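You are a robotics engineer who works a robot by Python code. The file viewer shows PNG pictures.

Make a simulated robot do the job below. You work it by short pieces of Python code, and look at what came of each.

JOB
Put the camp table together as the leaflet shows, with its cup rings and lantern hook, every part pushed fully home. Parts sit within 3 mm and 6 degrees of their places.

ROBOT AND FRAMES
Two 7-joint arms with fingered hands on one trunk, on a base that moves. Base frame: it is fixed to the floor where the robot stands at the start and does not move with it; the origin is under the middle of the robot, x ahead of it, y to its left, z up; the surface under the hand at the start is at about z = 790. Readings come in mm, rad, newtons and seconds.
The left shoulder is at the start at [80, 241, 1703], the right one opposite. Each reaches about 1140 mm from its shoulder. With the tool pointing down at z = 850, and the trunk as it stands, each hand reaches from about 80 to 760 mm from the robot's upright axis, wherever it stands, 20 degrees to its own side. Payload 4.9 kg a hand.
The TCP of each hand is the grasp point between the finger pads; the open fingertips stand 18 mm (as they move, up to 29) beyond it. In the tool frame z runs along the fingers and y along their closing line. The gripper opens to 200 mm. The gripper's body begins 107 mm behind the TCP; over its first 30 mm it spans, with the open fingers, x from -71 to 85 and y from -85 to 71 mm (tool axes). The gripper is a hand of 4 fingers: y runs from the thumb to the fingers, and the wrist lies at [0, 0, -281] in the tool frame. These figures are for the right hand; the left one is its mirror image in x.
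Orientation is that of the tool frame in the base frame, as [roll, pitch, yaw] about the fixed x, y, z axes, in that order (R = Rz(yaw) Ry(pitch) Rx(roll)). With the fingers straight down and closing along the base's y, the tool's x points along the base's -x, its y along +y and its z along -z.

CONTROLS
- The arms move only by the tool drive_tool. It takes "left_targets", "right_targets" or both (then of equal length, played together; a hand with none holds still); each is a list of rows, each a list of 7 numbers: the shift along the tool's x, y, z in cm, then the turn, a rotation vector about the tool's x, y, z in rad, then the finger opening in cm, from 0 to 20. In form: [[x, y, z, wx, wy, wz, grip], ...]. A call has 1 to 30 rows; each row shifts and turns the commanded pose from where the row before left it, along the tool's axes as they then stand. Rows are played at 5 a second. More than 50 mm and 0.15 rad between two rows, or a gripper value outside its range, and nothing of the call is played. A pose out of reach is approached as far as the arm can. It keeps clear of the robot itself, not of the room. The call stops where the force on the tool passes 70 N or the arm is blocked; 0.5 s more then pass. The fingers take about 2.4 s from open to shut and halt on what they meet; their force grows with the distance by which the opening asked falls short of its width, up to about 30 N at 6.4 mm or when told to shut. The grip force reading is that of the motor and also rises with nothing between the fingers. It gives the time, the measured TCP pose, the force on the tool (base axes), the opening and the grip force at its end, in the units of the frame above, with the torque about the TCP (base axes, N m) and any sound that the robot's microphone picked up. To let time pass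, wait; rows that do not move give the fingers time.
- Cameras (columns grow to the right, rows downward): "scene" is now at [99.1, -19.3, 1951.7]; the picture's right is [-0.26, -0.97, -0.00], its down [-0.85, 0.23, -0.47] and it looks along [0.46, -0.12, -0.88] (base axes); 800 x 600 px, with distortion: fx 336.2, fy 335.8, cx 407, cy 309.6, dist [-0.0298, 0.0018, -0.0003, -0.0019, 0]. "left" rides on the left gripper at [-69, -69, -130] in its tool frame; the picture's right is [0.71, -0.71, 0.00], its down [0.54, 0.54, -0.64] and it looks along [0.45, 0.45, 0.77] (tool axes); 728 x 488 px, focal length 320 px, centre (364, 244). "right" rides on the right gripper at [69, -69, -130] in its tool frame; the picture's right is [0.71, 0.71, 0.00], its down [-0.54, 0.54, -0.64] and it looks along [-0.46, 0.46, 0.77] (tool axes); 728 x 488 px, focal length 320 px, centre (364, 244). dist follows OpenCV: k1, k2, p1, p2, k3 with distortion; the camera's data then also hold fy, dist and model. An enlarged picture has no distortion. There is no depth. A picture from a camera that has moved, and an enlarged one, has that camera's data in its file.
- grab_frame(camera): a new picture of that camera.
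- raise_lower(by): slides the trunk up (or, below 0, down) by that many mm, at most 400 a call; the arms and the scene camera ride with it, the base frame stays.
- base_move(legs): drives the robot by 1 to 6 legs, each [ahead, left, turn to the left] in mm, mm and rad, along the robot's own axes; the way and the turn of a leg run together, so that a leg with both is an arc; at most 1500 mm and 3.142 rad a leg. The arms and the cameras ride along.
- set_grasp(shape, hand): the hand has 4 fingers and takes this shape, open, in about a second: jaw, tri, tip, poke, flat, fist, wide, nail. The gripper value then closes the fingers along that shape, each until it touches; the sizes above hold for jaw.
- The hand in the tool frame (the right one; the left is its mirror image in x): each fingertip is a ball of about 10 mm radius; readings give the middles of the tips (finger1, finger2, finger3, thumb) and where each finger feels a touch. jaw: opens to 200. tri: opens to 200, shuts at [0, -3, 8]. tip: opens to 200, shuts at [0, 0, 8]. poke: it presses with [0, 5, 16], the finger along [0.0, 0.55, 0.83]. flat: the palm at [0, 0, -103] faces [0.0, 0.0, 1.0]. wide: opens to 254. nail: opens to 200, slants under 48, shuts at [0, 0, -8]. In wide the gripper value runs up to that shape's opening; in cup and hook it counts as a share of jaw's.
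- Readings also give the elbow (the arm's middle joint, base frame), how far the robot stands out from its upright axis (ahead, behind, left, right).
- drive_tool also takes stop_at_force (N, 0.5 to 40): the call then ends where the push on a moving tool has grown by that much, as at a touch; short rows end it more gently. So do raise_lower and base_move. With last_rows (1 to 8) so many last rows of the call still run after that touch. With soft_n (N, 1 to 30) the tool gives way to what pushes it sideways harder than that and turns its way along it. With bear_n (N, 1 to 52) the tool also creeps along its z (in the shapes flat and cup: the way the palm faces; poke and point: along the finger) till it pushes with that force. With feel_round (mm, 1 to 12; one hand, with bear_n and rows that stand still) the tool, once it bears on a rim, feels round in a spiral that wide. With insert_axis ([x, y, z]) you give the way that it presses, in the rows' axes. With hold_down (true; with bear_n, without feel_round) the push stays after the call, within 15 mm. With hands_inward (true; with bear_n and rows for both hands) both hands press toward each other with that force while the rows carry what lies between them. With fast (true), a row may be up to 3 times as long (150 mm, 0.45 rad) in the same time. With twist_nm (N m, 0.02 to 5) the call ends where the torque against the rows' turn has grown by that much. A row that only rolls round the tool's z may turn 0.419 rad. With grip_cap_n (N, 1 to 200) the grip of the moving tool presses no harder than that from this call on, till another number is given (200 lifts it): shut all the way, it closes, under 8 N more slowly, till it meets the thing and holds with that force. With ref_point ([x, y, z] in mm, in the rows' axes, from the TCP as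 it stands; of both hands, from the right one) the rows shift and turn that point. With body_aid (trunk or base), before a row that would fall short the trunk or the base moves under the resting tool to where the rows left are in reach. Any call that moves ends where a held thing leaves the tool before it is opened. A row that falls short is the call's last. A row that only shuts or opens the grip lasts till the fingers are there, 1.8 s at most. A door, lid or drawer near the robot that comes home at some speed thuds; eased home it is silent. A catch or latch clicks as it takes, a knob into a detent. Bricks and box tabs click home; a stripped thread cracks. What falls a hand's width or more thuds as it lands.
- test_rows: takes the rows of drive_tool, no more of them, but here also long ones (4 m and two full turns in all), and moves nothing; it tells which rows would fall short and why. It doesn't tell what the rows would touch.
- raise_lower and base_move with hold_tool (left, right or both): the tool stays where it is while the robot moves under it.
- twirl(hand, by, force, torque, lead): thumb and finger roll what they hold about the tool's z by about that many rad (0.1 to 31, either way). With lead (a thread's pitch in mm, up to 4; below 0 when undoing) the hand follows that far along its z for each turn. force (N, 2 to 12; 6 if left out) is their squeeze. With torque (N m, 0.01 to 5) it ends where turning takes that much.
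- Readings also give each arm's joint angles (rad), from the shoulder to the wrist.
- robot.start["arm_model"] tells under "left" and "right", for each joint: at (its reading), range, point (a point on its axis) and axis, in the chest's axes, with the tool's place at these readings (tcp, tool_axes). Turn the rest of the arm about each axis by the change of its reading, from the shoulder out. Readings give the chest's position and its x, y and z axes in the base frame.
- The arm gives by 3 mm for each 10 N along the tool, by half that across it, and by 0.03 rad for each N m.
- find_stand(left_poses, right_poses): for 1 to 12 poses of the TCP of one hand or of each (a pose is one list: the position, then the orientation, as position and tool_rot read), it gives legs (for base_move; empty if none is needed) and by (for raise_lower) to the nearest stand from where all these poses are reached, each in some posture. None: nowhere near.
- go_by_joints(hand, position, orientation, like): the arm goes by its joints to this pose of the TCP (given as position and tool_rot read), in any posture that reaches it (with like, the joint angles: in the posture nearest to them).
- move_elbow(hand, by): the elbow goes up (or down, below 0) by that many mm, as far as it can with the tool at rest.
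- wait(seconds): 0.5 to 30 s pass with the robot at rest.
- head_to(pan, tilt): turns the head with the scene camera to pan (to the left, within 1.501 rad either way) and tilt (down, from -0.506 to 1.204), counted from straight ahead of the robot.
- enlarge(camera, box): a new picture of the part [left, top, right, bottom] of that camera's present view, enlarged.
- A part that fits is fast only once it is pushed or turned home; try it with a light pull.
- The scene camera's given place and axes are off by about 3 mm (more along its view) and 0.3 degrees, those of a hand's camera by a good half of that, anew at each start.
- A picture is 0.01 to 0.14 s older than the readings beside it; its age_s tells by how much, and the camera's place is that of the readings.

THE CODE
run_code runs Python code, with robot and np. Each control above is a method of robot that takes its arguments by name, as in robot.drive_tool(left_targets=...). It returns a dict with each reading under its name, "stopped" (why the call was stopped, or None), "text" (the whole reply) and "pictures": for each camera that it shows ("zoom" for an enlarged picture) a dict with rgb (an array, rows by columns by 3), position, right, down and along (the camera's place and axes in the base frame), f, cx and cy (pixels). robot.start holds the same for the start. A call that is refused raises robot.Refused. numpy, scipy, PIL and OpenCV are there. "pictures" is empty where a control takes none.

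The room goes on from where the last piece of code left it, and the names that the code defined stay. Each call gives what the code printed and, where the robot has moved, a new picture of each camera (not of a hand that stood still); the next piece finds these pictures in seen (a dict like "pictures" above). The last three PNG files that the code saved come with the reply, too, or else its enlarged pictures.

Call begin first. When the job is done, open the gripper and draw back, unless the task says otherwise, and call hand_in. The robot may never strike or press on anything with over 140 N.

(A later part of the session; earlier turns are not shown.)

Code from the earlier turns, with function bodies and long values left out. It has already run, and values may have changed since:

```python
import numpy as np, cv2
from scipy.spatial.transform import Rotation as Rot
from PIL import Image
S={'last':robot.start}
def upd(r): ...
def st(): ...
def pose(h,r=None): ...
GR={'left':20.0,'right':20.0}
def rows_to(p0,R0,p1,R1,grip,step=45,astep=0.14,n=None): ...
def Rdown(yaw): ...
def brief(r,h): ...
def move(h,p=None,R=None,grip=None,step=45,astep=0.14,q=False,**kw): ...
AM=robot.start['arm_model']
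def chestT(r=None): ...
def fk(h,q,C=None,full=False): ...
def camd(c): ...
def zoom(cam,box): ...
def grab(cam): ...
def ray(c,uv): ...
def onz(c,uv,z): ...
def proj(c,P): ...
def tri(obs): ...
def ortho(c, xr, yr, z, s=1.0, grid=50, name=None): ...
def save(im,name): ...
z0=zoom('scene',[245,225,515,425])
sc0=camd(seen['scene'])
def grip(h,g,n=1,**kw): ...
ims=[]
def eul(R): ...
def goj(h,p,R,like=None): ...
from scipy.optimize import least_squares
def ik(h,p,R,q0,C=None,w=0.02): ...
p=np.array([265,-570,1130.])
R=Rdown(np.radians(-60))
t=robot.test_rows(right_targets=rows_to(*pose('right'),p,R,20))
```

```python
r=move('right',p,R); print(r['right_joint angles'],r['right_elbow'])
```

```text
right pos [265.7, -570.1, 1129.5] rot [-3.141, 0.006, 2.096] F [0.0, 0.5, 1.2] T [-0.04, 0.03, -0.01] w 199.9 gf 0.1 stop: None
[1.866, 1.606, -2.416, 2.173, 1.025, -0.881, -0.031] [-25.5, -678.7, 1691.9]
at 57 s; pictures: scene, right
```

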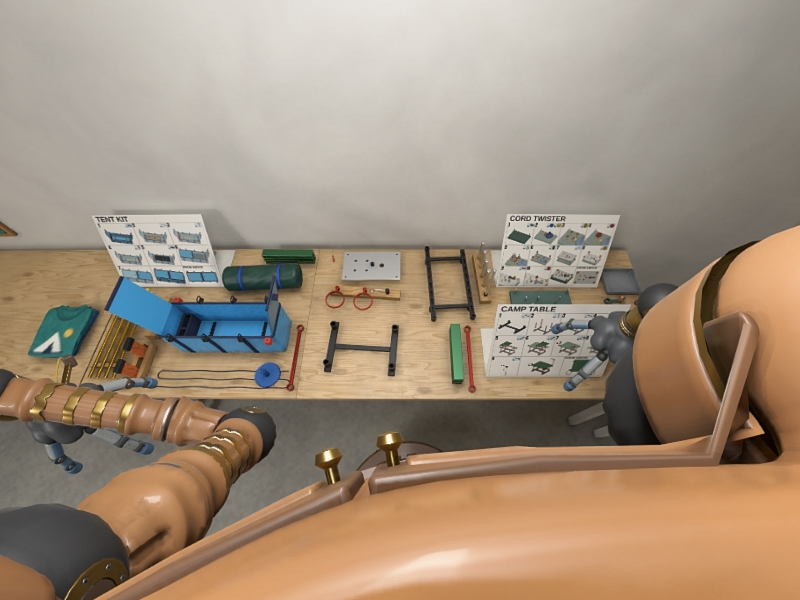

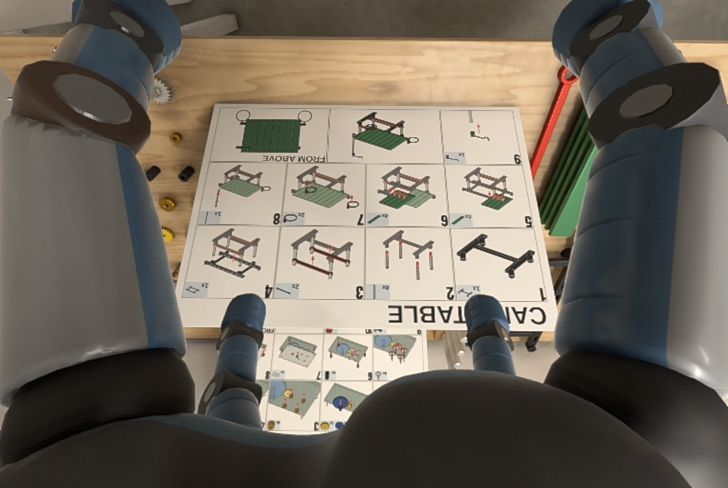

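```python
a=zoom('right',[205,105,420,170]);b=zoom('right',[360,160,555,305]);c=zoom('right',[180,160,375,305])
print(a['rgb'].shape,a['f'])
a1=zoom('right',[215,103,335,167]);a2=zoom('right',[325,103,445,167])
save(np.vstack([a1['rgb'][::-1,::-1],a2['rgb'][::-1,::-1]]),'l1.png');save(b['rgb'][::-1,::-1],'l2.png');save(c['rgb'][::-1,::-1],'l3.png')
leafcam=camd(seen['right'])
```

```text
(488, 728, 3) 1082.6
at 57 s; pictures: l1.png, l2.png, l3.png
```

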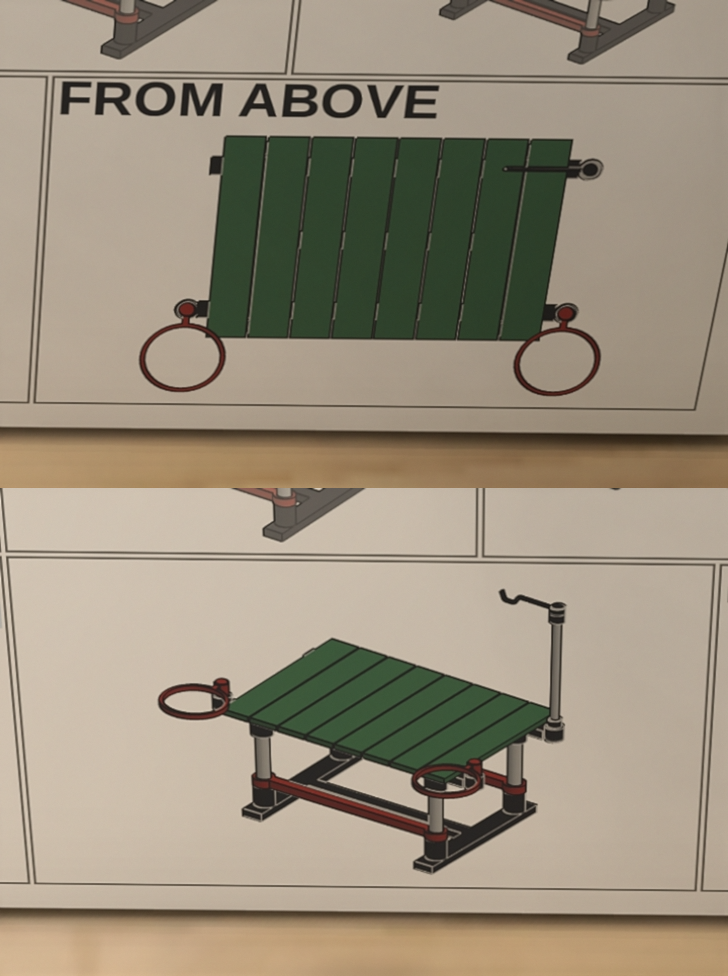

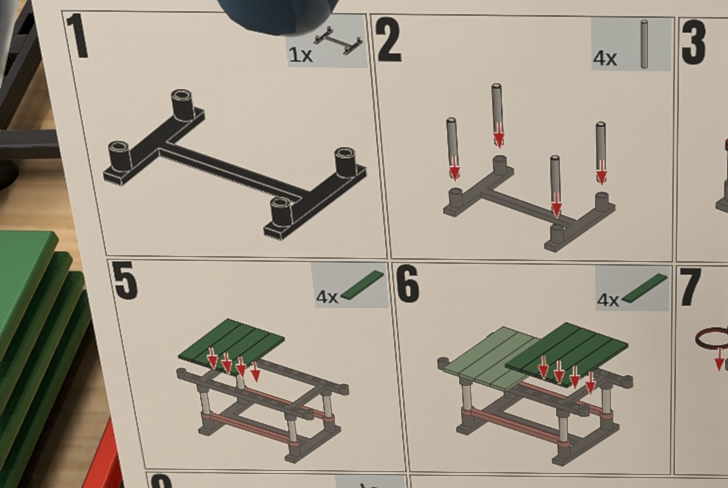

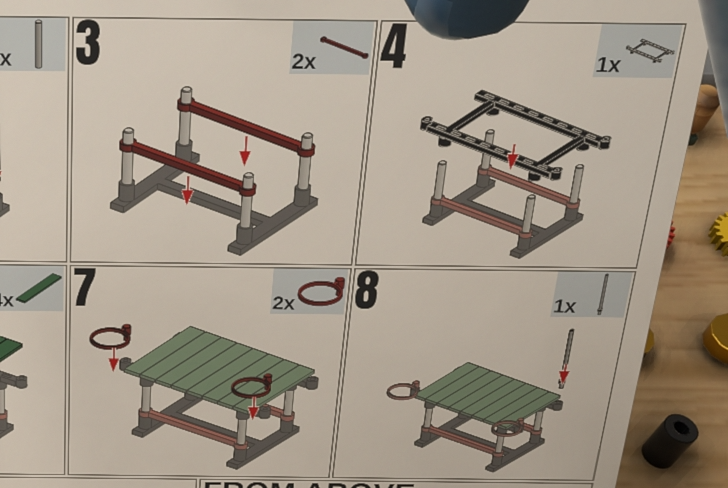

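```python
ims=[]
for pan in [1.5,-1.5]:
    upd(robot.head_to(pan=pan,tilt=0.7)); ims.append(grab('scene')['rgb'])
upd(robot.head_to(pan=-0.262,tilt=1.075))
save(np.hstack(ims),'around.png')
```

```text
at 64 s; pictures: scene, around.png
```

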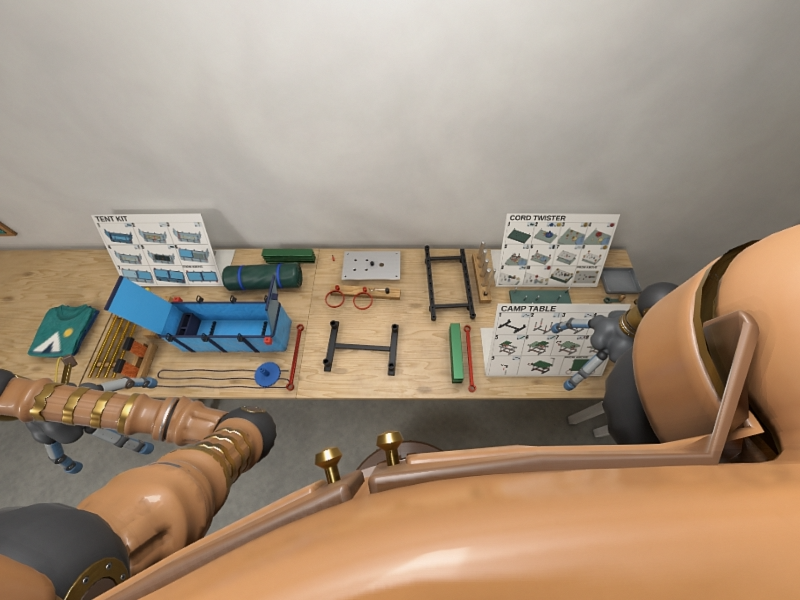

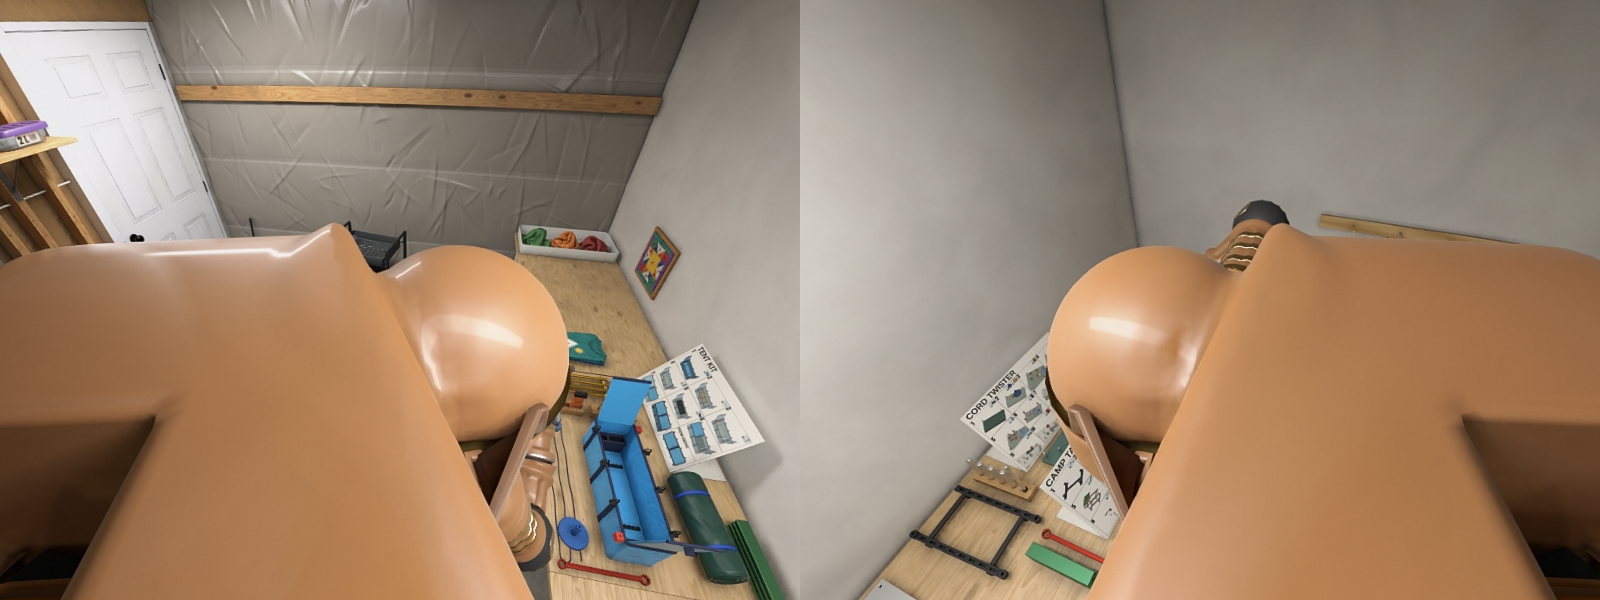

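```python
TH=np.radians(-15.0);U=np.array([np.cos(TH),np.sin(TH),0]);V=np.array([-np.sin(TH),np.cos(TH),0]);Z=np.array([0,0,1.])
def B(u,v,z): return u*U+v*V+z*Z
def toB(p): p=np.array(p,float); return np.array([p@U,p@V,p[2]])
def Rb(yawdeg): return Rdown(TH+np.radians(yawdeg))
r=move('right',[300,-450,1230])
p=B(500,-100,1150);R=Rb(-90)
q,e,el=ik('right',p,R,np.array([0.1,0.2,-0.3,1.8,0,-1.9,-0.5]));print(q,e,el)
r=goj('right',p,R,q)
```

```text
right pos [299.1, -451.8, 1230.8] rot [-3.139, 0.004, 2.097] F [0.2, 0.0, -0.9] T [0.0, 0.0, 0.02] w 199.9 gf 0.1 stop: None
[ 1.51 -0.46 -1.24  2.19 -0.48 -1.99 -0.25] 0.0011556293431745296 [ 105.71  -50.49 1297.44]
right pos [456.4, -226.1, 1150.2] rot [3.139, 0.003, 1.311] F [-0.2, -0.5, -0.1] T [-0.02, -0.03, -0.03] w 199.9 gf 0.1 stop: None
  q [1.491, -0.475, -1.216, 2.21, -0.489, -1.979, -0.265] elbow [102.1, -46.5, 1298.7]
at 75 s; pictures: scene, right
```

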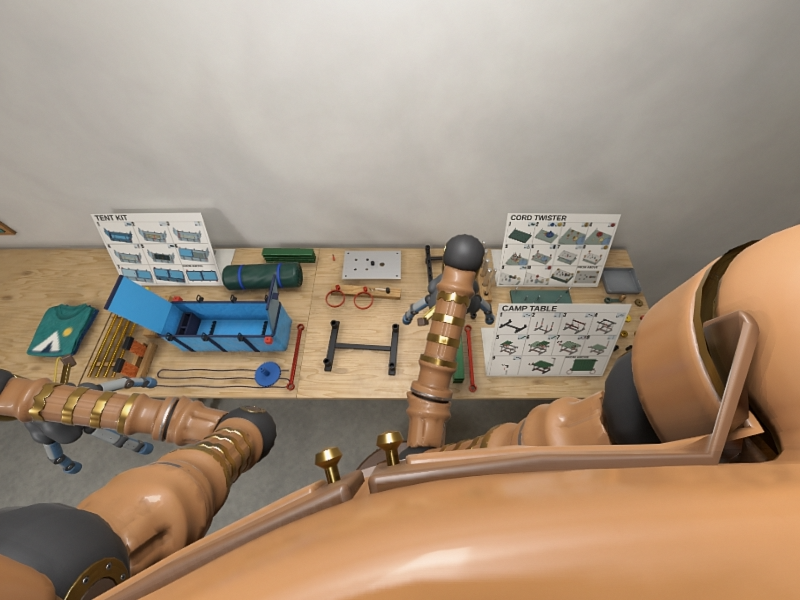

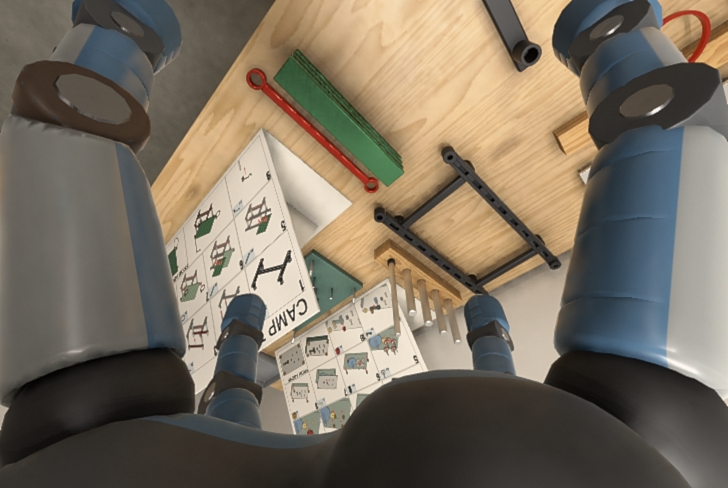

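```python
def ik_best(h,p,R,C=None,n=24,seed=0,verbose=False):
    rng=np.random.default_rng(seed);lo,hi=np.array(AM[h]['range']).T;out=[]
    C=chestT() if C is None else C
    sg=1 if h=='left' else -1
    for i in range(n):
        q0=np.array([rng.uniform(-.8,1.5),rng.uniform(0,1.3),rng.uniform(-1.5,1.5),1.6,rng.uniform(-1,1),-1.4,rng.uniform(-2.5,2.5)])
        q,e,el=ik(h,p,R,q0,C)
        if e<1:
            m=np.min(np.minimum(q-lo,hi-q)); elc=C[:3,:3].T@(el-C[:3,3])
            out.append((min(m,0.35)+0.0005*min(sg*elc[1],420)-0.0002*max(0,elc[2]+150)-0.03*abs(q[4]),q,el,m))
    out.sort(key=lambda a:-a[0])
    if verbose:
        for o in out[:4]:print(round(o[0],2),o[1],o[2],round(o[3],2))
    return out[0][1] if out else None
# left camera azimuth in bench = yaw+135 deg
p=B(170,620,800);R=Rb(-180)
print(R@np.array([.45,.45,.77])@U,R@np.array([.45,.45,.77])@V)
print(pose('left'),S['last']['left_joint angles'])
ik_best('left',p,R,verbose=True)
t=robot.test_rows(left_targets=rows_to(*pose('left'),B(170,620,1150),R,20,n=1)+[[0,0,35,0,0,0,20]]); print(t['text'])
```

```text
0.4499999999999999 -0.45000000000000007
(array([ 400.6,  622.7, 1148.7]), array([[-0.7 , -0.72,  0.  ],
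       [-0.72,  0.7 , -0.  ],
       [ 0.  , -0.  , -1.  ]])) [-0.131, 0.363, 1.225, 1.915, -0.375, -2.012, 1.131]
0.54 [-0.92 -0.46  1.12  1.29  0.45 -1.12 -2.2 ] [  -1.53  411.46 1292.98] 0.69
0.49 [-0.23 -0.1   1.    1.29  0.09 -1.24 -2.63] [  63.59  284.01 1255.36] 0.38
0.47 [-0.02 -0.08  0.83  1.29  0.06 -1.24 -2.66] [  72.39  275.24 1254.47] 0.34
0.47 [ 0.03 -0.08  0.79  1.29  0.05 -1.24 -2.67] [  73.8   273.91 1254.37] 0.33
every row is in reach
left fingertips at the last pose, as now bent (base frame): [[217.0, 581.0, 794.0], [295.0, 447.0, 793.0], [429.0, 525.0, 793.0], [352.0, 659.0, 793.0]]
at 75 s; pictures: scene
```

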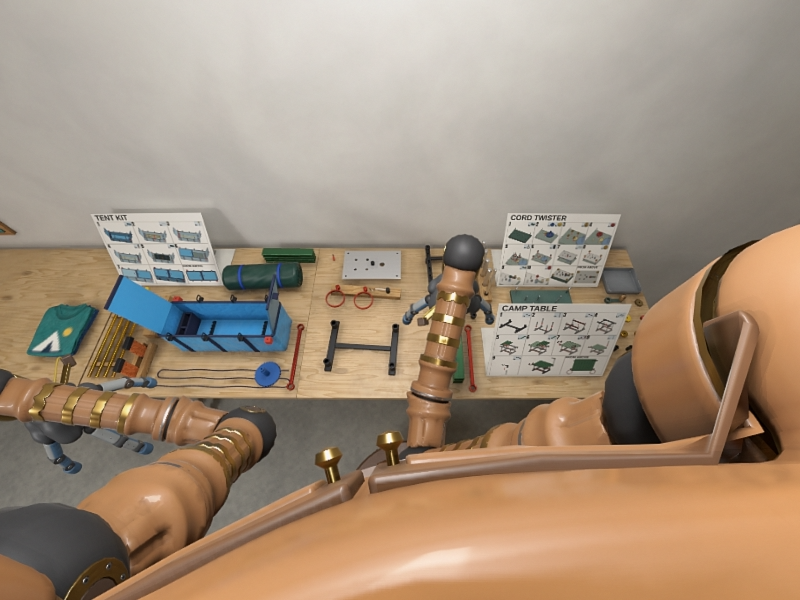

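```python
r=move('left',B(140,620,1100),Rb(-170)); print(r['left_joint angles'],r['left_elbow'])
r=move('left',B(140,620,700)); print(r['left_joint angles'],r['left_elbow'])
```

```text
left pos [295.1, 561.1, 1101.4] rot [-3.141, 0.01, -0.085] F [-0.2, 0.0, 0.3] T [0.01, 0.01, -0.01] w 199.6 gf 0.0 stop: None
[-0.323, 0.932, 2.059, 2.105, -0.794, -1.548, 2.67] [419.4, 166.7, 1422.2]
left pos [298.4, 561.6, 698.9] rot [3.141, 0.005, -0.085] F [-0.3, 0.8, -0.7] T [0.0, -0.01, 0.0] w 199.6 gf 0.1 stop: None
[0.112, 0.518, 2.014, 0.846, -0.724, -0.744, 3.019] [281.1, 300.4, 1307.4]
at 82 s; pictures: scene, left
```

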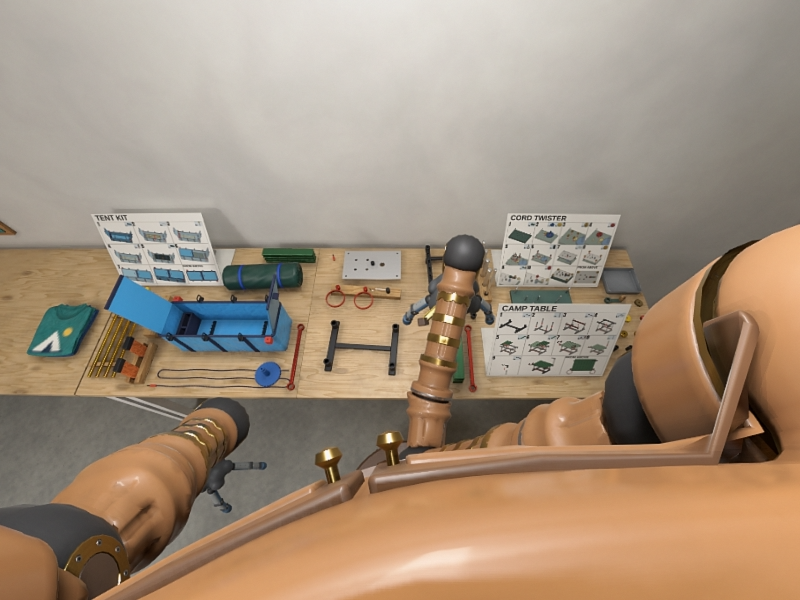

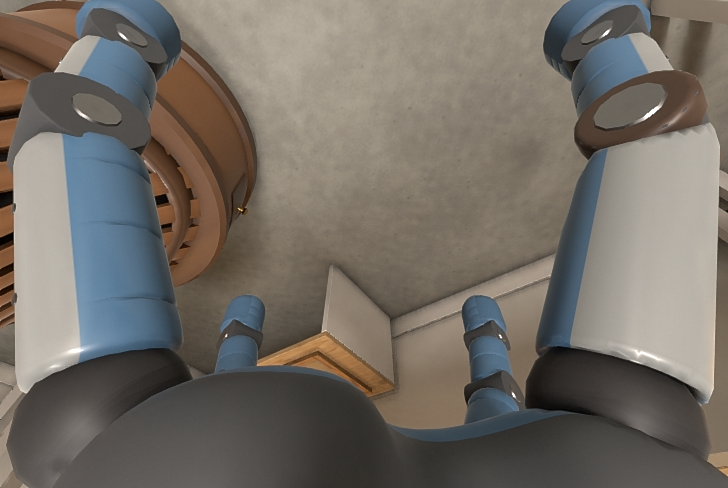

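```python
c=camd(seen['left'])
for uv in [(331,265),(391,318),(550,256),(257,170),(215,255)]: print(uv,toB(onz(c,uv,0)))
r=move('left',B(140,620,1050))
r=move('left',B(330,560,1150),Rb(-60)); print(r['left_joint angles'],r['left_elbow'])
```

```text
(331, 265) [639.46 122.67   0.  ]
(391, 318) [1020.07  137.83    0.  ]
(550, 256) [1038.21  774.51   -0.  ]
(257, 170) [230.4  182.47  -0.  ]
(215, 255) [ 371.86 -179.89    0.  ]
left pos [294.3, 561.1, 1050.6] rot [-3.139, 0.005, -0.085] F [0.3, -0.1, 0.1] T [-0.01, 0.03, 0.0] w 199.6 gf 0.0 stop: None
left pos [366.3, 516.9, 1094.5] rot [3.136, -0.01, 0.728] F [-0.5, -0.3, -1.0] T [0.03, 0.02, -0.02] w 199.6 gf 0.1 stop: None
[0.133, 1.656, 2.553, 2.079, -1.016, -0.707, 3.005] [520.7, 323.2, 1706.4]
at 86 s; pictures: scene, left
```

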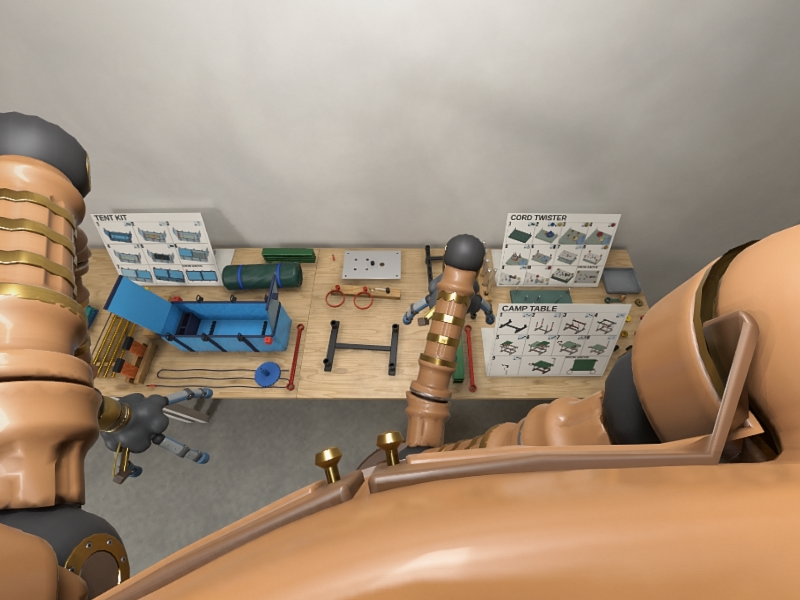

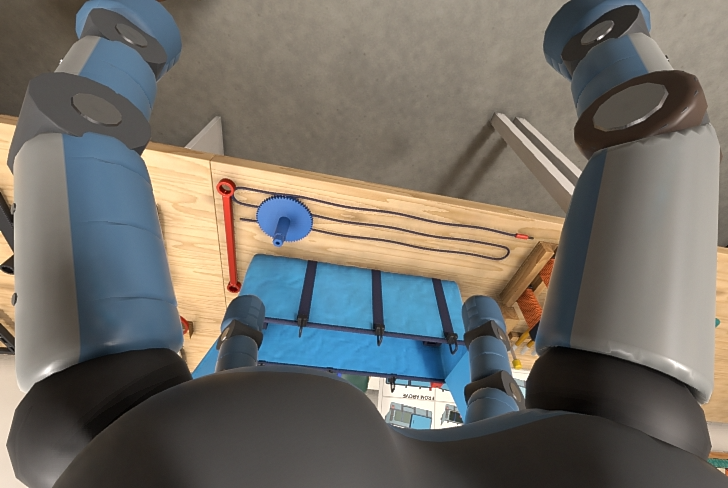

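```python
def move(h,p=None,R=None,grip=None,step=45,astep=0.14,q=False,test=True,**kw):
    p0,R0=pose(h)
    p=p0 if p is None else np.array(p,float)
    if R is None:R=R0
    if grip is not None: GR[h]=grip
    rows=rows_to(p0,R0,p,R,GR[h],step,astep)
    if test:
        tr=rows if len(rows)<=30 else rows_to(p0,R0,p,R,GR[h],n=30)
        t=robot.test_rows(**{h+'_targets':tr})['text']
        if not t.startswith('every row is in reach'):
            raise RuntimeError('not in reach: '+t)
    for i in range(0,len(rows),30):
        r=upd(robot.drive_tool(**{h+'_targets':rows[i:i+30]},**kw))
        if r['stopped']: break
    if not q or r['stopped']: rep(h,r)
    p1,R1=pose(h)
    if not r['stopped'] and 'bear_n' not in kw and (np.linalg.norm(p1-p)>8 or Rot.from_matrix(R1.T@R).magnitude()>0.05): print('  !! off target',p1-p,Rot.from_matrix(R1.T@R).magnitude())
    return r
def yawB(R):
    y=R[:,1]; return np.degrees(np.arctan2(-(y@U),y@V))
def rep(h,r=None):
    r=r or S['last'];p,R=pose(h,r)
    print(h,'B',toB(p).round(1),'yaw %.1f'%yawB(R),'zdir',toB(R[:,2]).round(3).tolist(),'F',toB(r[h+'_ft_force']).round(1),'T',toB(r[h+'_torque']).round(2),'w',r[h+'_gripper_width'],'gf',r[h+'_finger_force'],'q',np.round(r[h+'_joint angles'],2).tolist(),('STOP:'+str(r['stopped'])) if r['stopped'] else '')
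p=B(300,520,1200);R=Rb(0)
q=ik_best('left',p,R,verbose=True); r=goj('left',p,R,q)
p=B(450,-150,1200);R=Rb(-45)
q=ik_best('right',p,R,verbose=True); r=goj('right',p,R,q)
```

```text
0.42 [ 1.62  1.27 -2.    2.25  1.06 -1.45  2.03] [  95.67  667.76 1550.83] 0.24
0.29 [-0.66  1.27  2.    2.25 -1.06 -1.45 -0.38] [ 436.1    16.03 1551.39] 0.32
0.29 [-0.72  1.14  1.94  2.25 -1.01 -1.58 -0.3 ] [ 405.99   10.65 1500.07] 0.32
0.29 [-0.69  1.21  1.97  2.25 -1.04 -1.51 -0.35] [ 423.39   12.58 1528.77] 0.32
Traceback (most recent call last):
  File "code16", line 26, in <module>
    q=ik_best('left',p,R,verbose=True); r=goj('left',p,R,q)
                                          ~~~^^^^^^^^^^^^^^
  File "code8", line 6, in goj
    r=upd(robot.go_by_joints(hand=h,position=[float(a) for a in p],orientation=eul(R),**kw)); brief(r,h); print('  q',r[h+'_joint angles'],'elbow',r[h+'_elbow']); return r
          ~~~~~~~~~~~~~~~~~~^^^^^^^^^^^^^^^^^^^^^^^^^^^^^^^^^^^^^^^^^^^^^^^^^^^^^^^^^^^^^^^
Refused: it found no way there; nothing moved
at 86 s; pictures: scene
```

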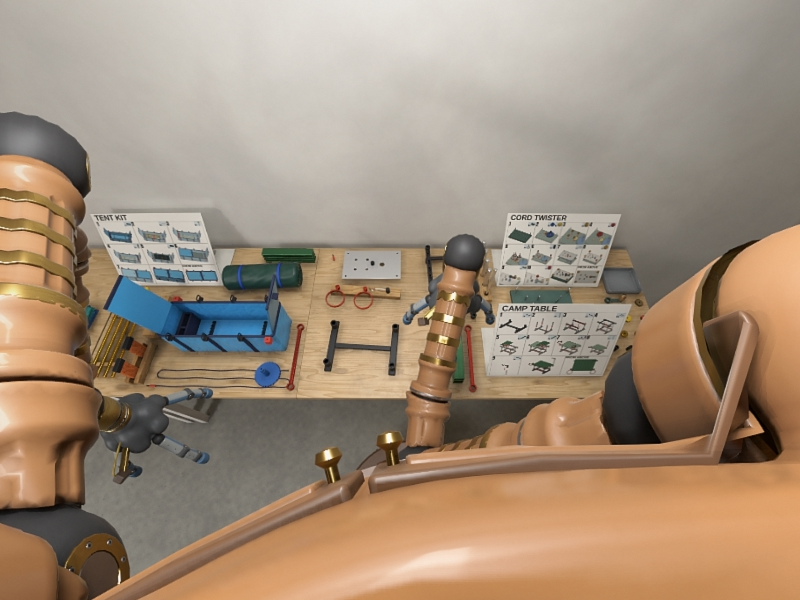

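```python
r=move('left',B(170,600,1000),Rb(-180))
r=move('left',B(170,600,950),Rb(100))
p=B(200,600,950);R=Rb(60)
q,e,el=ik('left',p,R,np.array([1.2,0.5,-1.0,1.7,0.5,-1.5,1.5]));print(q,e,el)
r=goj('left',p,R,q)
```

```text
left B [168.6 600.1 998.4] yaw -179.9 zdir [-0.005, 0.003, -1.0] F [-0.7 -1.1 -0.9] T [ 0.01 -0.02 -0.03] w 199.6 gf 0.0 q [-0.05, 1.23, 2.39, 1.91, -0.86, -1.0, 2.23] 
left B [170.3 598.5 952.5] yaw 99.8 zdir [0.006, -0.002, -1.0] F [-1.   0.3 -0.2] T [-0.02 -0.05  0.03] w 199.6 gf 0.0 q [-0.36, 0.86, 2.23, 1.79, -0.67, -1.26, 1.2] 
[ 1.42 -0.17 -0.52  1.76 -0.08 -1.61  1.44] 0.0001695858666038302 [  93.65  201.43 1255.94]
Traceback (most recent call last):
  File "code17", line 6, in <module>
    r=goj('left',p,R,q)
  File "code8", line 6, in goj
    r=upd(robot.go_by_joints(hand=h,position=[float(a) for a in p],orientation=eul(R),**kw)); brief(r,h); print('  q',r[h+'_joint angles'],'elbow',r[h+'_elbow']); return r
          ~~~~~~~~~~~~~~~~~~^^^^^^^^^^^^^^^^^^^^^^^^^^^^^^^^^^^^^^^^^^^^^^^^^^^^^^^^^^^^^^^
Refused: it found no way there; nothing moved
at 91 s; pictures: scene, left
```

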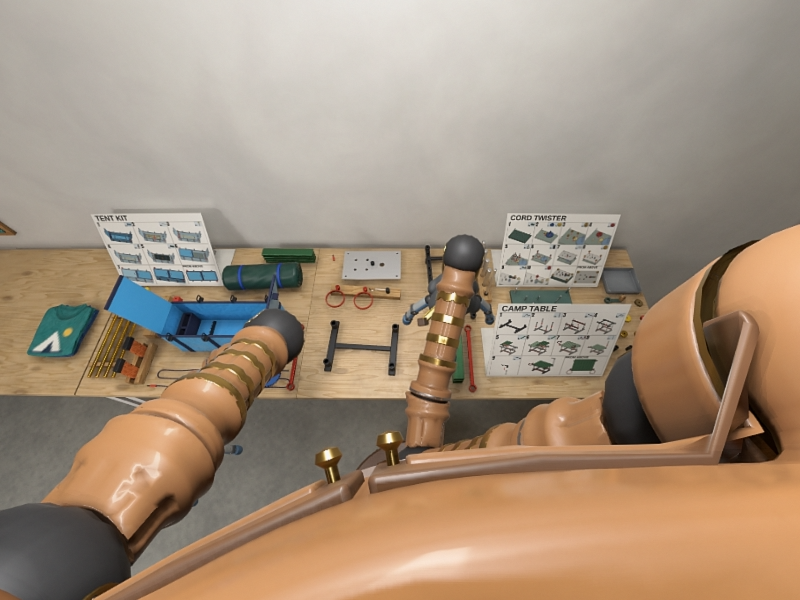

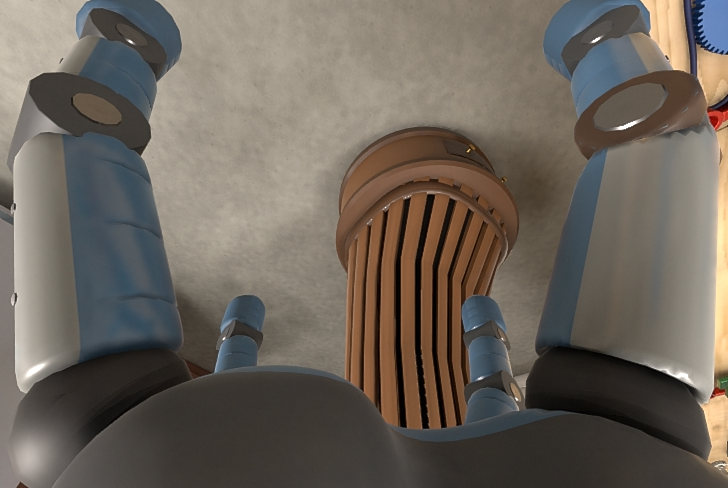

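```python
r=upd(robot.move_elbow(hand='left',by=-250)); print(r['left_elbow'],r['left_joint angles'],r['stopped'])
for p,q0 in [(B(200,650,1000),[1.4,0.5,-0.8,1.7,0.5,-1.5,1.5]),(B(200,750,1000),[1.4,0.6,-0.8,1.7,0.5,-1.5,1.5]),(B(200,750,1000),[0.8,0.3,0,1.7,0.,-1.5,1.5])]:
    R=Rb(100)
    q,e,el=ik('left',p,R,np.array(q0),w=0.02);print(q,e,el)
    try:
        r=goj('left',p,R,q);break
    except robot.Refused as ex: print(ex)
```

```text
[140.3, 159.9, 1265.3] [-1.225, 0.284, 2.353, 1.796, -0.197, -1.59, 1.901] None
[ 1.54 -0.06 -0.64  1.78 -0.04 -1.74  2.15] 0.0001601006321360671 [ 103.81  252.12 1253.39]
left pos [362.0, 577.1, 1000.4] rot [-3.138, 0.0, -1.655] F [0.6, 0.4, 0.2] T [0.0, 0.01, -0.01] w 199.6 gf 0.1 stop: None
  q [1.321, -0.052, -0.424, 1.787, -0.019, -1.735, 2.157] elbow [98.5, 250.6, 1251.9]
at 103 s; pictures: scene, left
```

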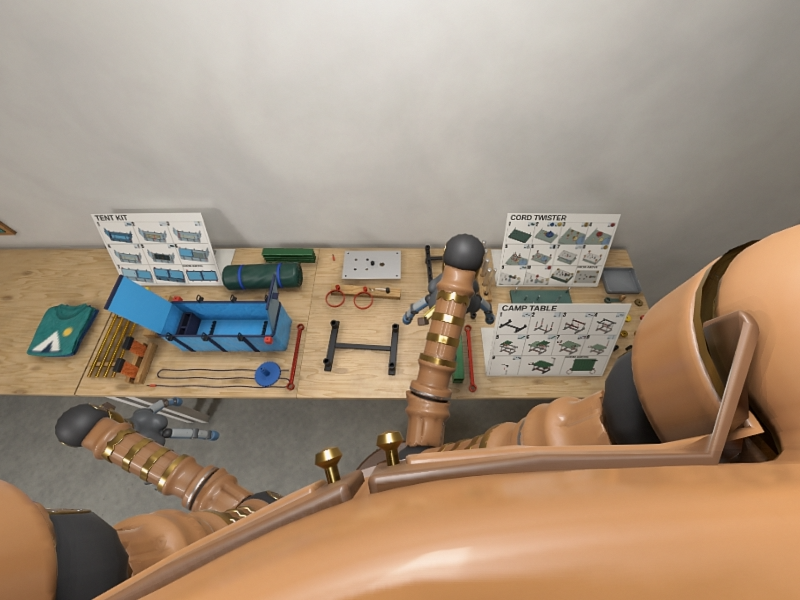

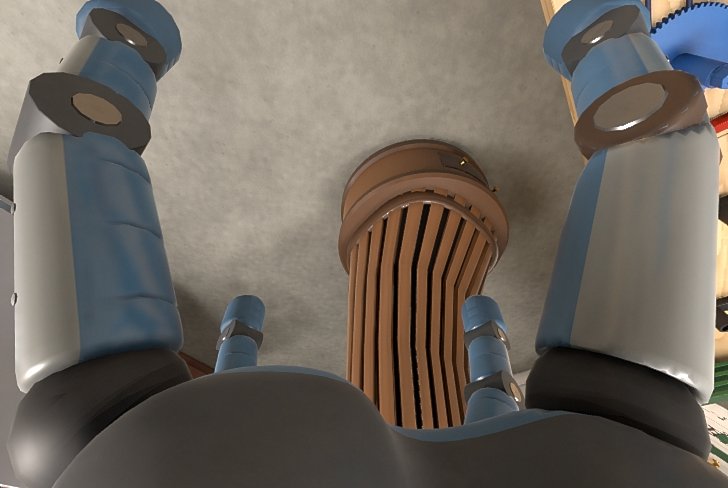

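```python
def ik_sw(h,p,R,sw,C=None,q7=None):
    # sw: swivel of elbow from 'down' toward outward, rad
    C=chestT() if C is None else C
    sg=1 if h=='left' else -1
    Sh=C[:3,:3]@np.array(AM[h]['point'][1])+C[:3,3]; W=np.array(p)-281*R[:,2]
    a=(W-Sh);L=np.linalg.norm(a);a/=L
    dn=-Z+(Z@a)*a;dn/=np.linalg.norm(dn);out=np.cross(a,dn)*sg
    l1,l2=449,415;x=(L*L+l1*l1-l2*l2)/(2*L);rr=np.sqrt(max(l1*l1-x*x,1))
    E=Sh+a*x+rr*(np.cos(sw)*dn+np.sin(sw)*out)
    lo,hi=np.array(AM[h]['range']).T;best=None
    for q7_ in ([-2,0,2] if q7 is None else [q7]):
        def f(q):
            T,pts=fk(h,q,C,True)
            return np.r_[T[:3,3]-p,300*Rot.from_matrix(R.T@T[:3,:3]).as_rotvec(),0.02*(pts[3]-E)]
        s=least_squares(f,np.array([0.6,0.6,-0.7,1.7,0.4,-1.5,q7_]),bounds=(lo+.02,hi-.02))
        c=s.cost
        if best is None or c<best[0]-1e-3:best=(c,s.x,np.linalg.norm(s.fun[:6]),fk(h,s.x,C,True)[1][3])
    return best[1],best[2],best[3]
def tryj(h,p,R,sws=(0.8,0.5,1.1,0.3),q7=None):
    for sw in sws:
        q,e,el=ik_sw(h,p,R,sw,q7=q7)
        try:
            r=upd(robot.go_by_joints(hand=h,position=[float(a) for a in p],orientation=eul(R),like=[float(a) for a in q]));rep(h,r);print('  elbow',toB(r[h+'_elbow']));return r
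        except robot.Refused as ex: print('refused',sw,q,round(e,1),ex)
    raise RuntimeError('no way')
for sw in [0,0.5,1.0]:
    print(ik_sw('left',B(250,550,1100),Rb(45),sw), ik_sw('right',B(450,-150,1150),Rb(-45),sw))
tryj('left',B(220,580,1060),Rb(60))
tryj('right',B(450,-150,1160),Rb(-45))
```

```text
(array([ 0.6 , -0.13,  0.02,  2.12,  0.  , -1.98,  1.47]), np.float64(8.210577037928928e-05), array([  63.7 ,  235.67, 1253.04])) (array([ 1.35, -0.49, -0.96,  2.32, -0.44, -1.99, -1.16]), np.float64(0.32716565747085025), array([  69.11,  -42.67, 1297.57]))
(array([-0.79, -0.42,  1.11,  2.12,  0.39, -1.89,  1.94]), np.float64(0.00011277813690257666), array([ -12.6 ,  389.5 , 1285.95])) (array([ 1.85,  0.57, -2.14,  2.32,  0.51, -1.94,  0.05]), np.float64(0.05368494255036383), array([  51.29, -461.54, 1315.88]))
(array([-1.11, -0.8 ,  1.1 ,  2.12,  0.7 , -1.66,  2.33]), np.float64(0.00017113981943050007), array([ -24.66,  538.48, 1376.62])) (array([ 1.6 ,  0.84, -2.11,  2.32,  0.71, -1.75,  0.34]), np.float64(0.00018193546299289414), array([ 106.59, -555.73, 1389.38]))
left B [ 219.8  578.6 1059.7] yaw 59.9 zdir [-0.003, -0.003, -1.0] F [0.4 0.  0. ] T [ 0.02 -0.01 -0.01] w 199.6 gf 0.1 q [-0.83, -0.58, 1.1, 2.03, 0.51, -1.72, 2.24] 
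  elbow [-156.97  405.39 1317.8 ]
right B [ 450.1 -150.6 1159.8] yaw -45.0 zdir [-0.0, -0.003, -1.0] F [-0.4 -0.9 -0.7] T [0.01 0.01 0.01] w 199.9 gf 0.1 q [1.52, 0.93, -2.11, 2.35, 0.76, -1.7, 0.44] 
  elbow [ 281.43 -529.5  1416.4 ]
at 117 s; pictures: scene, right, left
```

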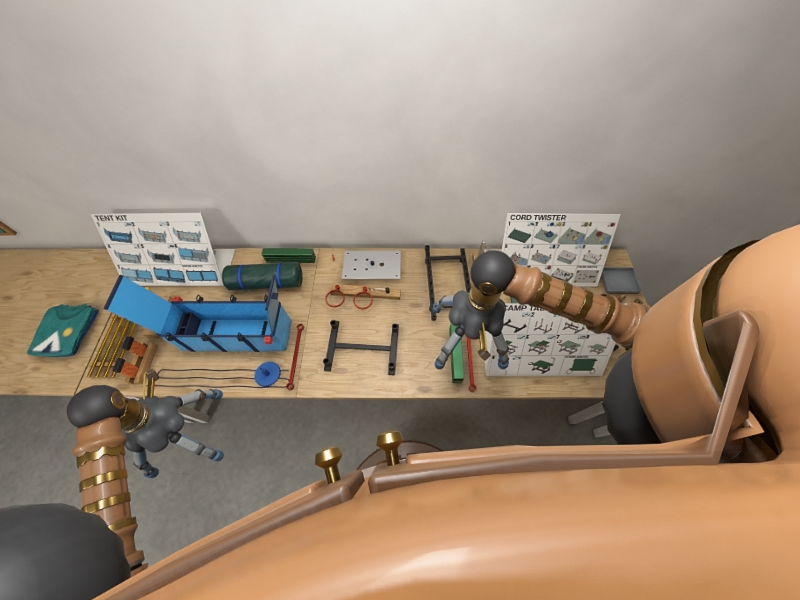

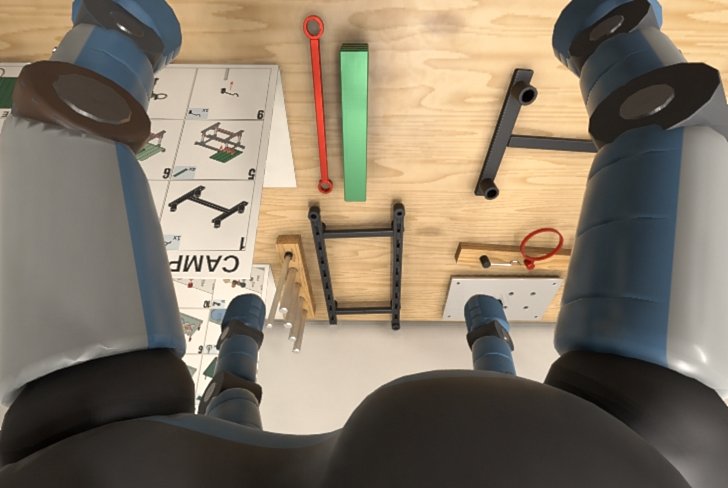

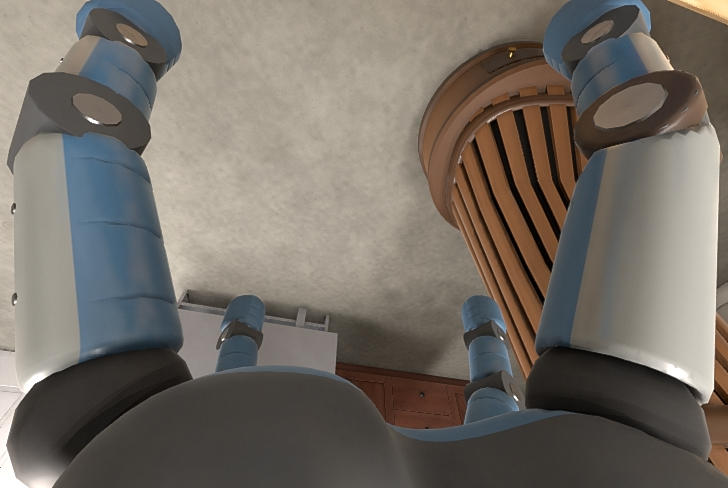

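```python
c=camd(seen['left'])
for uv in [(455,215),(480,280),(520,370),(548,420)]:
    d=ray(c,uv);p0=c['p'];t=-(p0[:2]@d[:2])/(d[:2]@d[:2]);P=p0+t*d;print(uv,toB(P),np.hypot(*P[:2]))
def ik_sw(h,p,R,sw,C=None,q7=None,seed=(1.3,0.9,-1.7,1.9,0.7,-1.5)):
    C=chestT() if C is None else C
    sg=1 if h=='left' else -1
    Sh=C[:3,:3]@np.array(AM[h]['point'][1])+C[:3,3]; W=np.array(p)-281*R[:,2]
    a=(W-Sh);L=np.linalg.norm(a);a/=L
    dn=-Z+(Z@a)*a;dn/=np.linalg.norm(dn);out=np.cross(a,dn)*sg
    l1,l2=449,415;x=(L*L+l1*l1-l2*l2)/(2*L);rr=np.sqrt(max(l1*l1-x*x,1))
    E=Sh+a*x+rr*(np.cos(sw)*dn+np.sin(sw)*out)
    lo,hi=np.array(AM[h]['range']).T;lo=lo.copy();lo[1]=0.0;best=None
    for q7_ in ([0,-2,2] if q7 is None else [q7]):
        def f(q):
            T,pts=fk(h,q,C,True)
            return np.r_[T[:3,3]-p,300*Rot.from_matrix(R.T@T[:3,:3]).as_rotvec(),0.02*(pts[3]-E)]
        s=least_squares(f,np.array([*seed,q7_]),bounds=(lo+.02,hi-.02))
        c=s.cost
        if best is None or c<best[0]-1e-2:best=(c,s.x,np.linalg.norm(s.fun[:6]),fk(h,s.x,C,True)[1][3])
    return best[1],best[2],best[3]
r=move('left',B(330,330,1060),Rb(90))
tryj('left',B(380,300,1150),Rb(135),sws=(0.9,0.6,1.2))
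```

```text
(455, 215) [-162.13  184.92  373.96] 245.93161978731294
(480, 280) [-161.84  184.14  649.7 ] 245.1549044963633
(520, 370) [-158.12  174.49  882.21] 235.4769014786255
(548, 420) [-153.08  162.62  971.05] 223.33222512170656
left B [ 329.4  332.2 1058.6] yaw 90.1 zdir [-0.002, 0.004, -1.0] F [1.1 0.2 0. ] T [-0.03 -0.03 -0.01] w 199.6 gf 0.1 q [-0.38, -0.3, 0.28, 2.15, 0.08, -1.86, 3.01] 
left B [ 380.2  301.5 1151. ] yaw 135.2 zdir [0.003, -0.002, -1.0] F [-0.5 -0.1 -0.2] T [ 0.01 -0.02 -0.01] w 199.6 gf 0.0 q [1.3, 0.8, -1.98, 2.23, 0.73, -1.77, -1.6] 
  elbow [  54.16  559.79 1375.9 ]
at 128 s; pictures: scene, left
```

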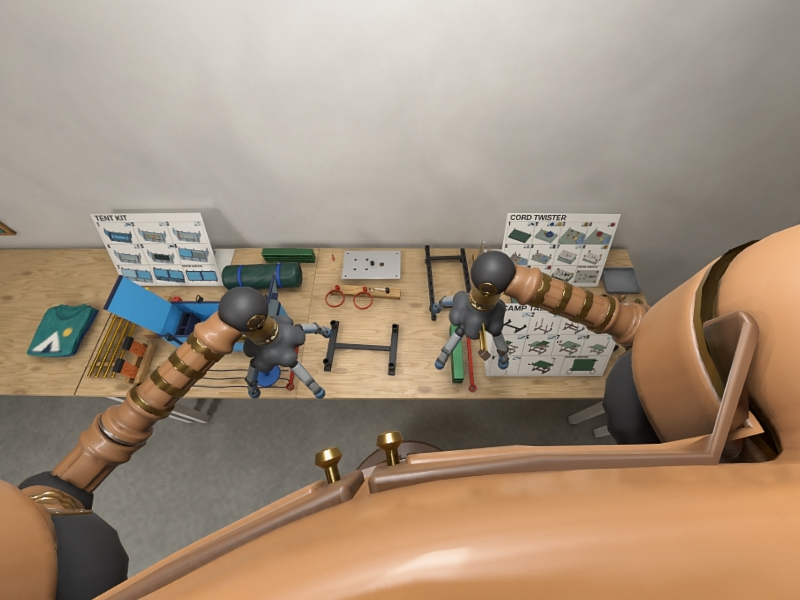

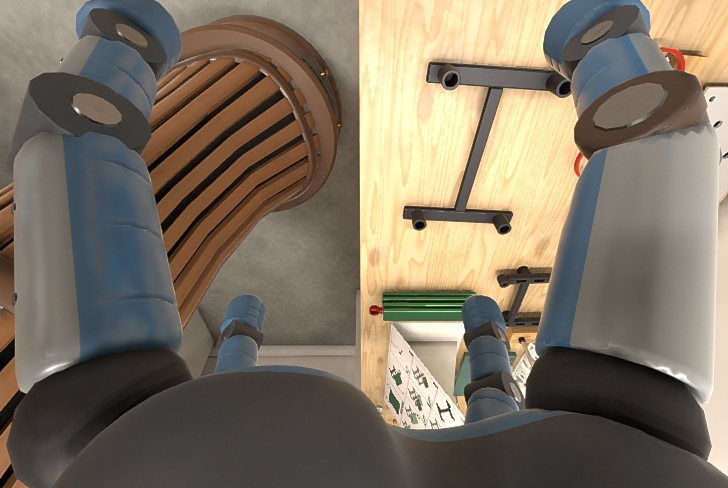

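```python
c=camd(seen['left'])
for uv in [(340,120),(300,200),(270,210),(245,250),(215,300),(185,350)]:
    d=ray(c,uv);p0=c['p'];t=-(p0[:2]@d[:2])/(d[:2]@d[:2]);P=p0+t*d;print(uv,toB(P),np.hypot(*P[:2]))
```

```text
(340, 120) [287.86 -58.16 -49.17] 293.676723437815
(300, 200) [208.26 -75.61 530.34] 221.55709384020386
(270, 210) [138.97 -71.46 584.99] 156.2644235616329
(245, 250) [120.56 -67.32 747.57] 138.08573948351744
(215, 300) [106.7  -63.32 892.41] 124.07534351491823
(185, 350) [ 96.94 -60.01 997.32] 114.01447494026698
at 128 s; pictures: none, as the robot has not moved
```

```python
def base_to(u,v,head=TH):
    x,y,hd=S['last']['robot x, y, heading'];t=B(u,v,0)
    d=np.array([t[0]-x,t[1]-y]);a=np.cos(hd)*d[0]+np.sin(hd)*d[1];l=-np.sin(hd)*d[0]+np.cos(hd)*d[1]
    legs=[[float(a),float(l),0.0]]
    if abs(head-hd)>0.02: legs.append([0.,0.,float(head-hd)])
    r=upd(robot.base_move(legs=legs)); x,y,hd=r['robot x, y, heading']
    print('robot B',toB([x,y,0]),np.degrees(hd),r['stopped']);return r
r=base_to(130,100)
upd(robot.head_to(pan=0,tilt=1.15))
rep('left');rep('right')
```

```text
robot B [136.5  103.35   0.  ] -14.839606893888321 None
left B [ 576.9  294.7 1149.5] yaw 120.4 zdir [-0.003, 0.002, -1.0] F [-0.4  1.4  0.1] T [-0.02  0.   -0.01] w 199.6 gf 0.1 q [1.29, 0.8, -1.98, 2.23, 0.73, -1.78, -1.6] 
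right B [ 530.6 -160.3 1160.6] yaw -59.9 zdir [-0.003, -0.003, -1.0] F [ 0.2 -0.  -0.4] T [ 0.01  0.01 -0.02] w 199.9 gf 0.0 q [1.52, 0.93, -2.11, 2.35, 0.76, -1.7, 0.44]
at 132 s; pictures: scene, right, left
```

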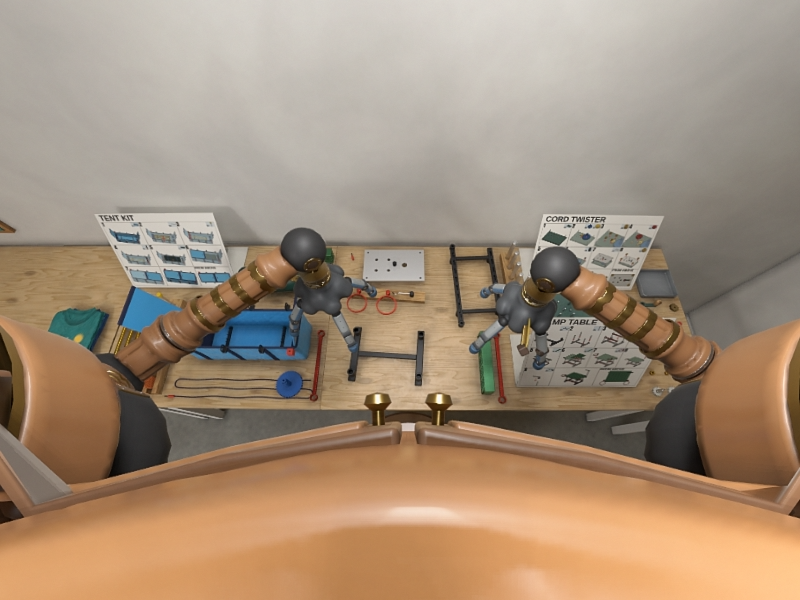

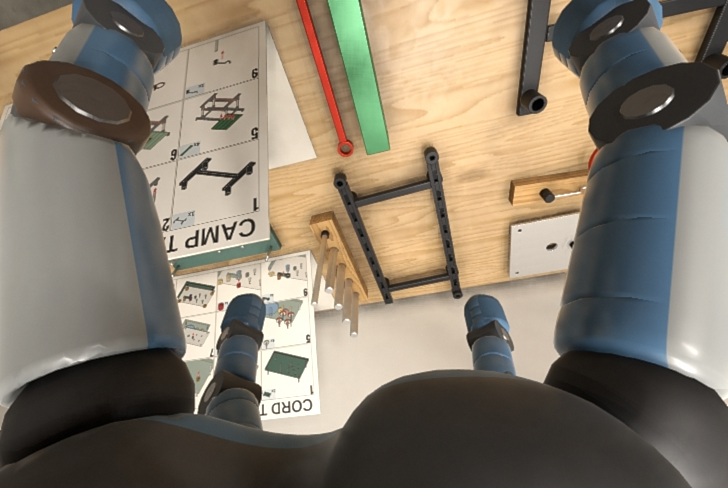

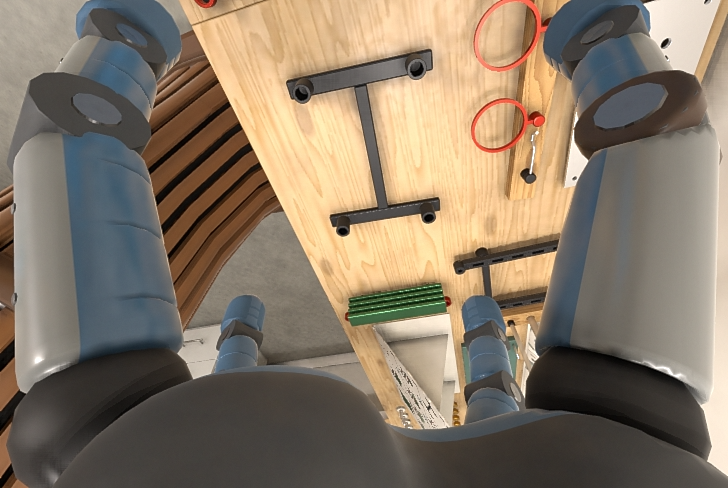

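```python
r=move('left',B(330,620,1120),Rb(135))
np.set_printoptions(precision=4); print({k:v for k,v in seen['right'].items() if k!='rgb'}); np.set_printoptions(precision=2)
SUR={'right':[],'left':[],'scene':[]}
def snap(h,box=(182,20,546,264),store=True):
    res=robot.enlarge(camera=h,box=list(box)); c=camd(res['pictures']['zoom']); c['cam']=h
    if store: SUR[h].append(c)
    return c
def lookpose(h,target,az,dist,tilt=0):
    # camera azimuth az (deg, bench), TCP placed so that target lies 15deg above picture centre; tilt leans the camera more downward
    yaw=az-45 if h=='right' else az-135
    R=Rb(yaw); d=np.cos(np.radians(az))*U+np.sin(np.radians(az))*V
    R=Rot.from_rotvec(np.cross(Z,d)*np.radians(tilt)).as_matrix()@R
    ang=np.radians(25-tilt); look=d*np.sin(ang)-Z*np.cos(ang)
    cam=np.array(target)-look*dist
    off=np.array([69,-69,-130.]) if h=='right' else np.array([-69,-69,-130.])
    return cam-R@off,R
tg=B(570,180,800)
for az,dist,tilt in [(0,380,0),(45,330,10),(90,380,0),(135,330,-10),(170,380,0)]:
    p,R=lookpose('right',tg,az,dist,tilt); move('right',p,R); snap('right')
save(np.vstack([np.hstack([SUR['right'][i]['rgb'] for i in (0,1)]),np.hstack([SUR['right'][i]['rgb'] for i in (2,4)])]),'sv.png')
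```

```text
Traceback (most recent call last):
  File "code23", line 2, in <module>
    r=move('left',B(330,620,1120),Rb(135))
  File "code16", line 12, in move
    raise RuntimeError('not in reach: '+t)
RuntimeError: not in reach: left hand would fall short: row 10 (row 10: joint 1, 3 at its end (1 is at the shoulder); short by 26.0 mm and 0.017 rad; another posture of the arm reaches the last pose; with body_aid the robot looks for a place from which the rows are in reach)
left fingertips at the last pose, as now bent (base frame): [[425.0, 608.0, 1111.0], [385.0, 458.0, 1111.0], [535.0, 418.0, 1112.0], [575.0, 567.0, 1112.0]]
at 132 s; pictures: scene
```

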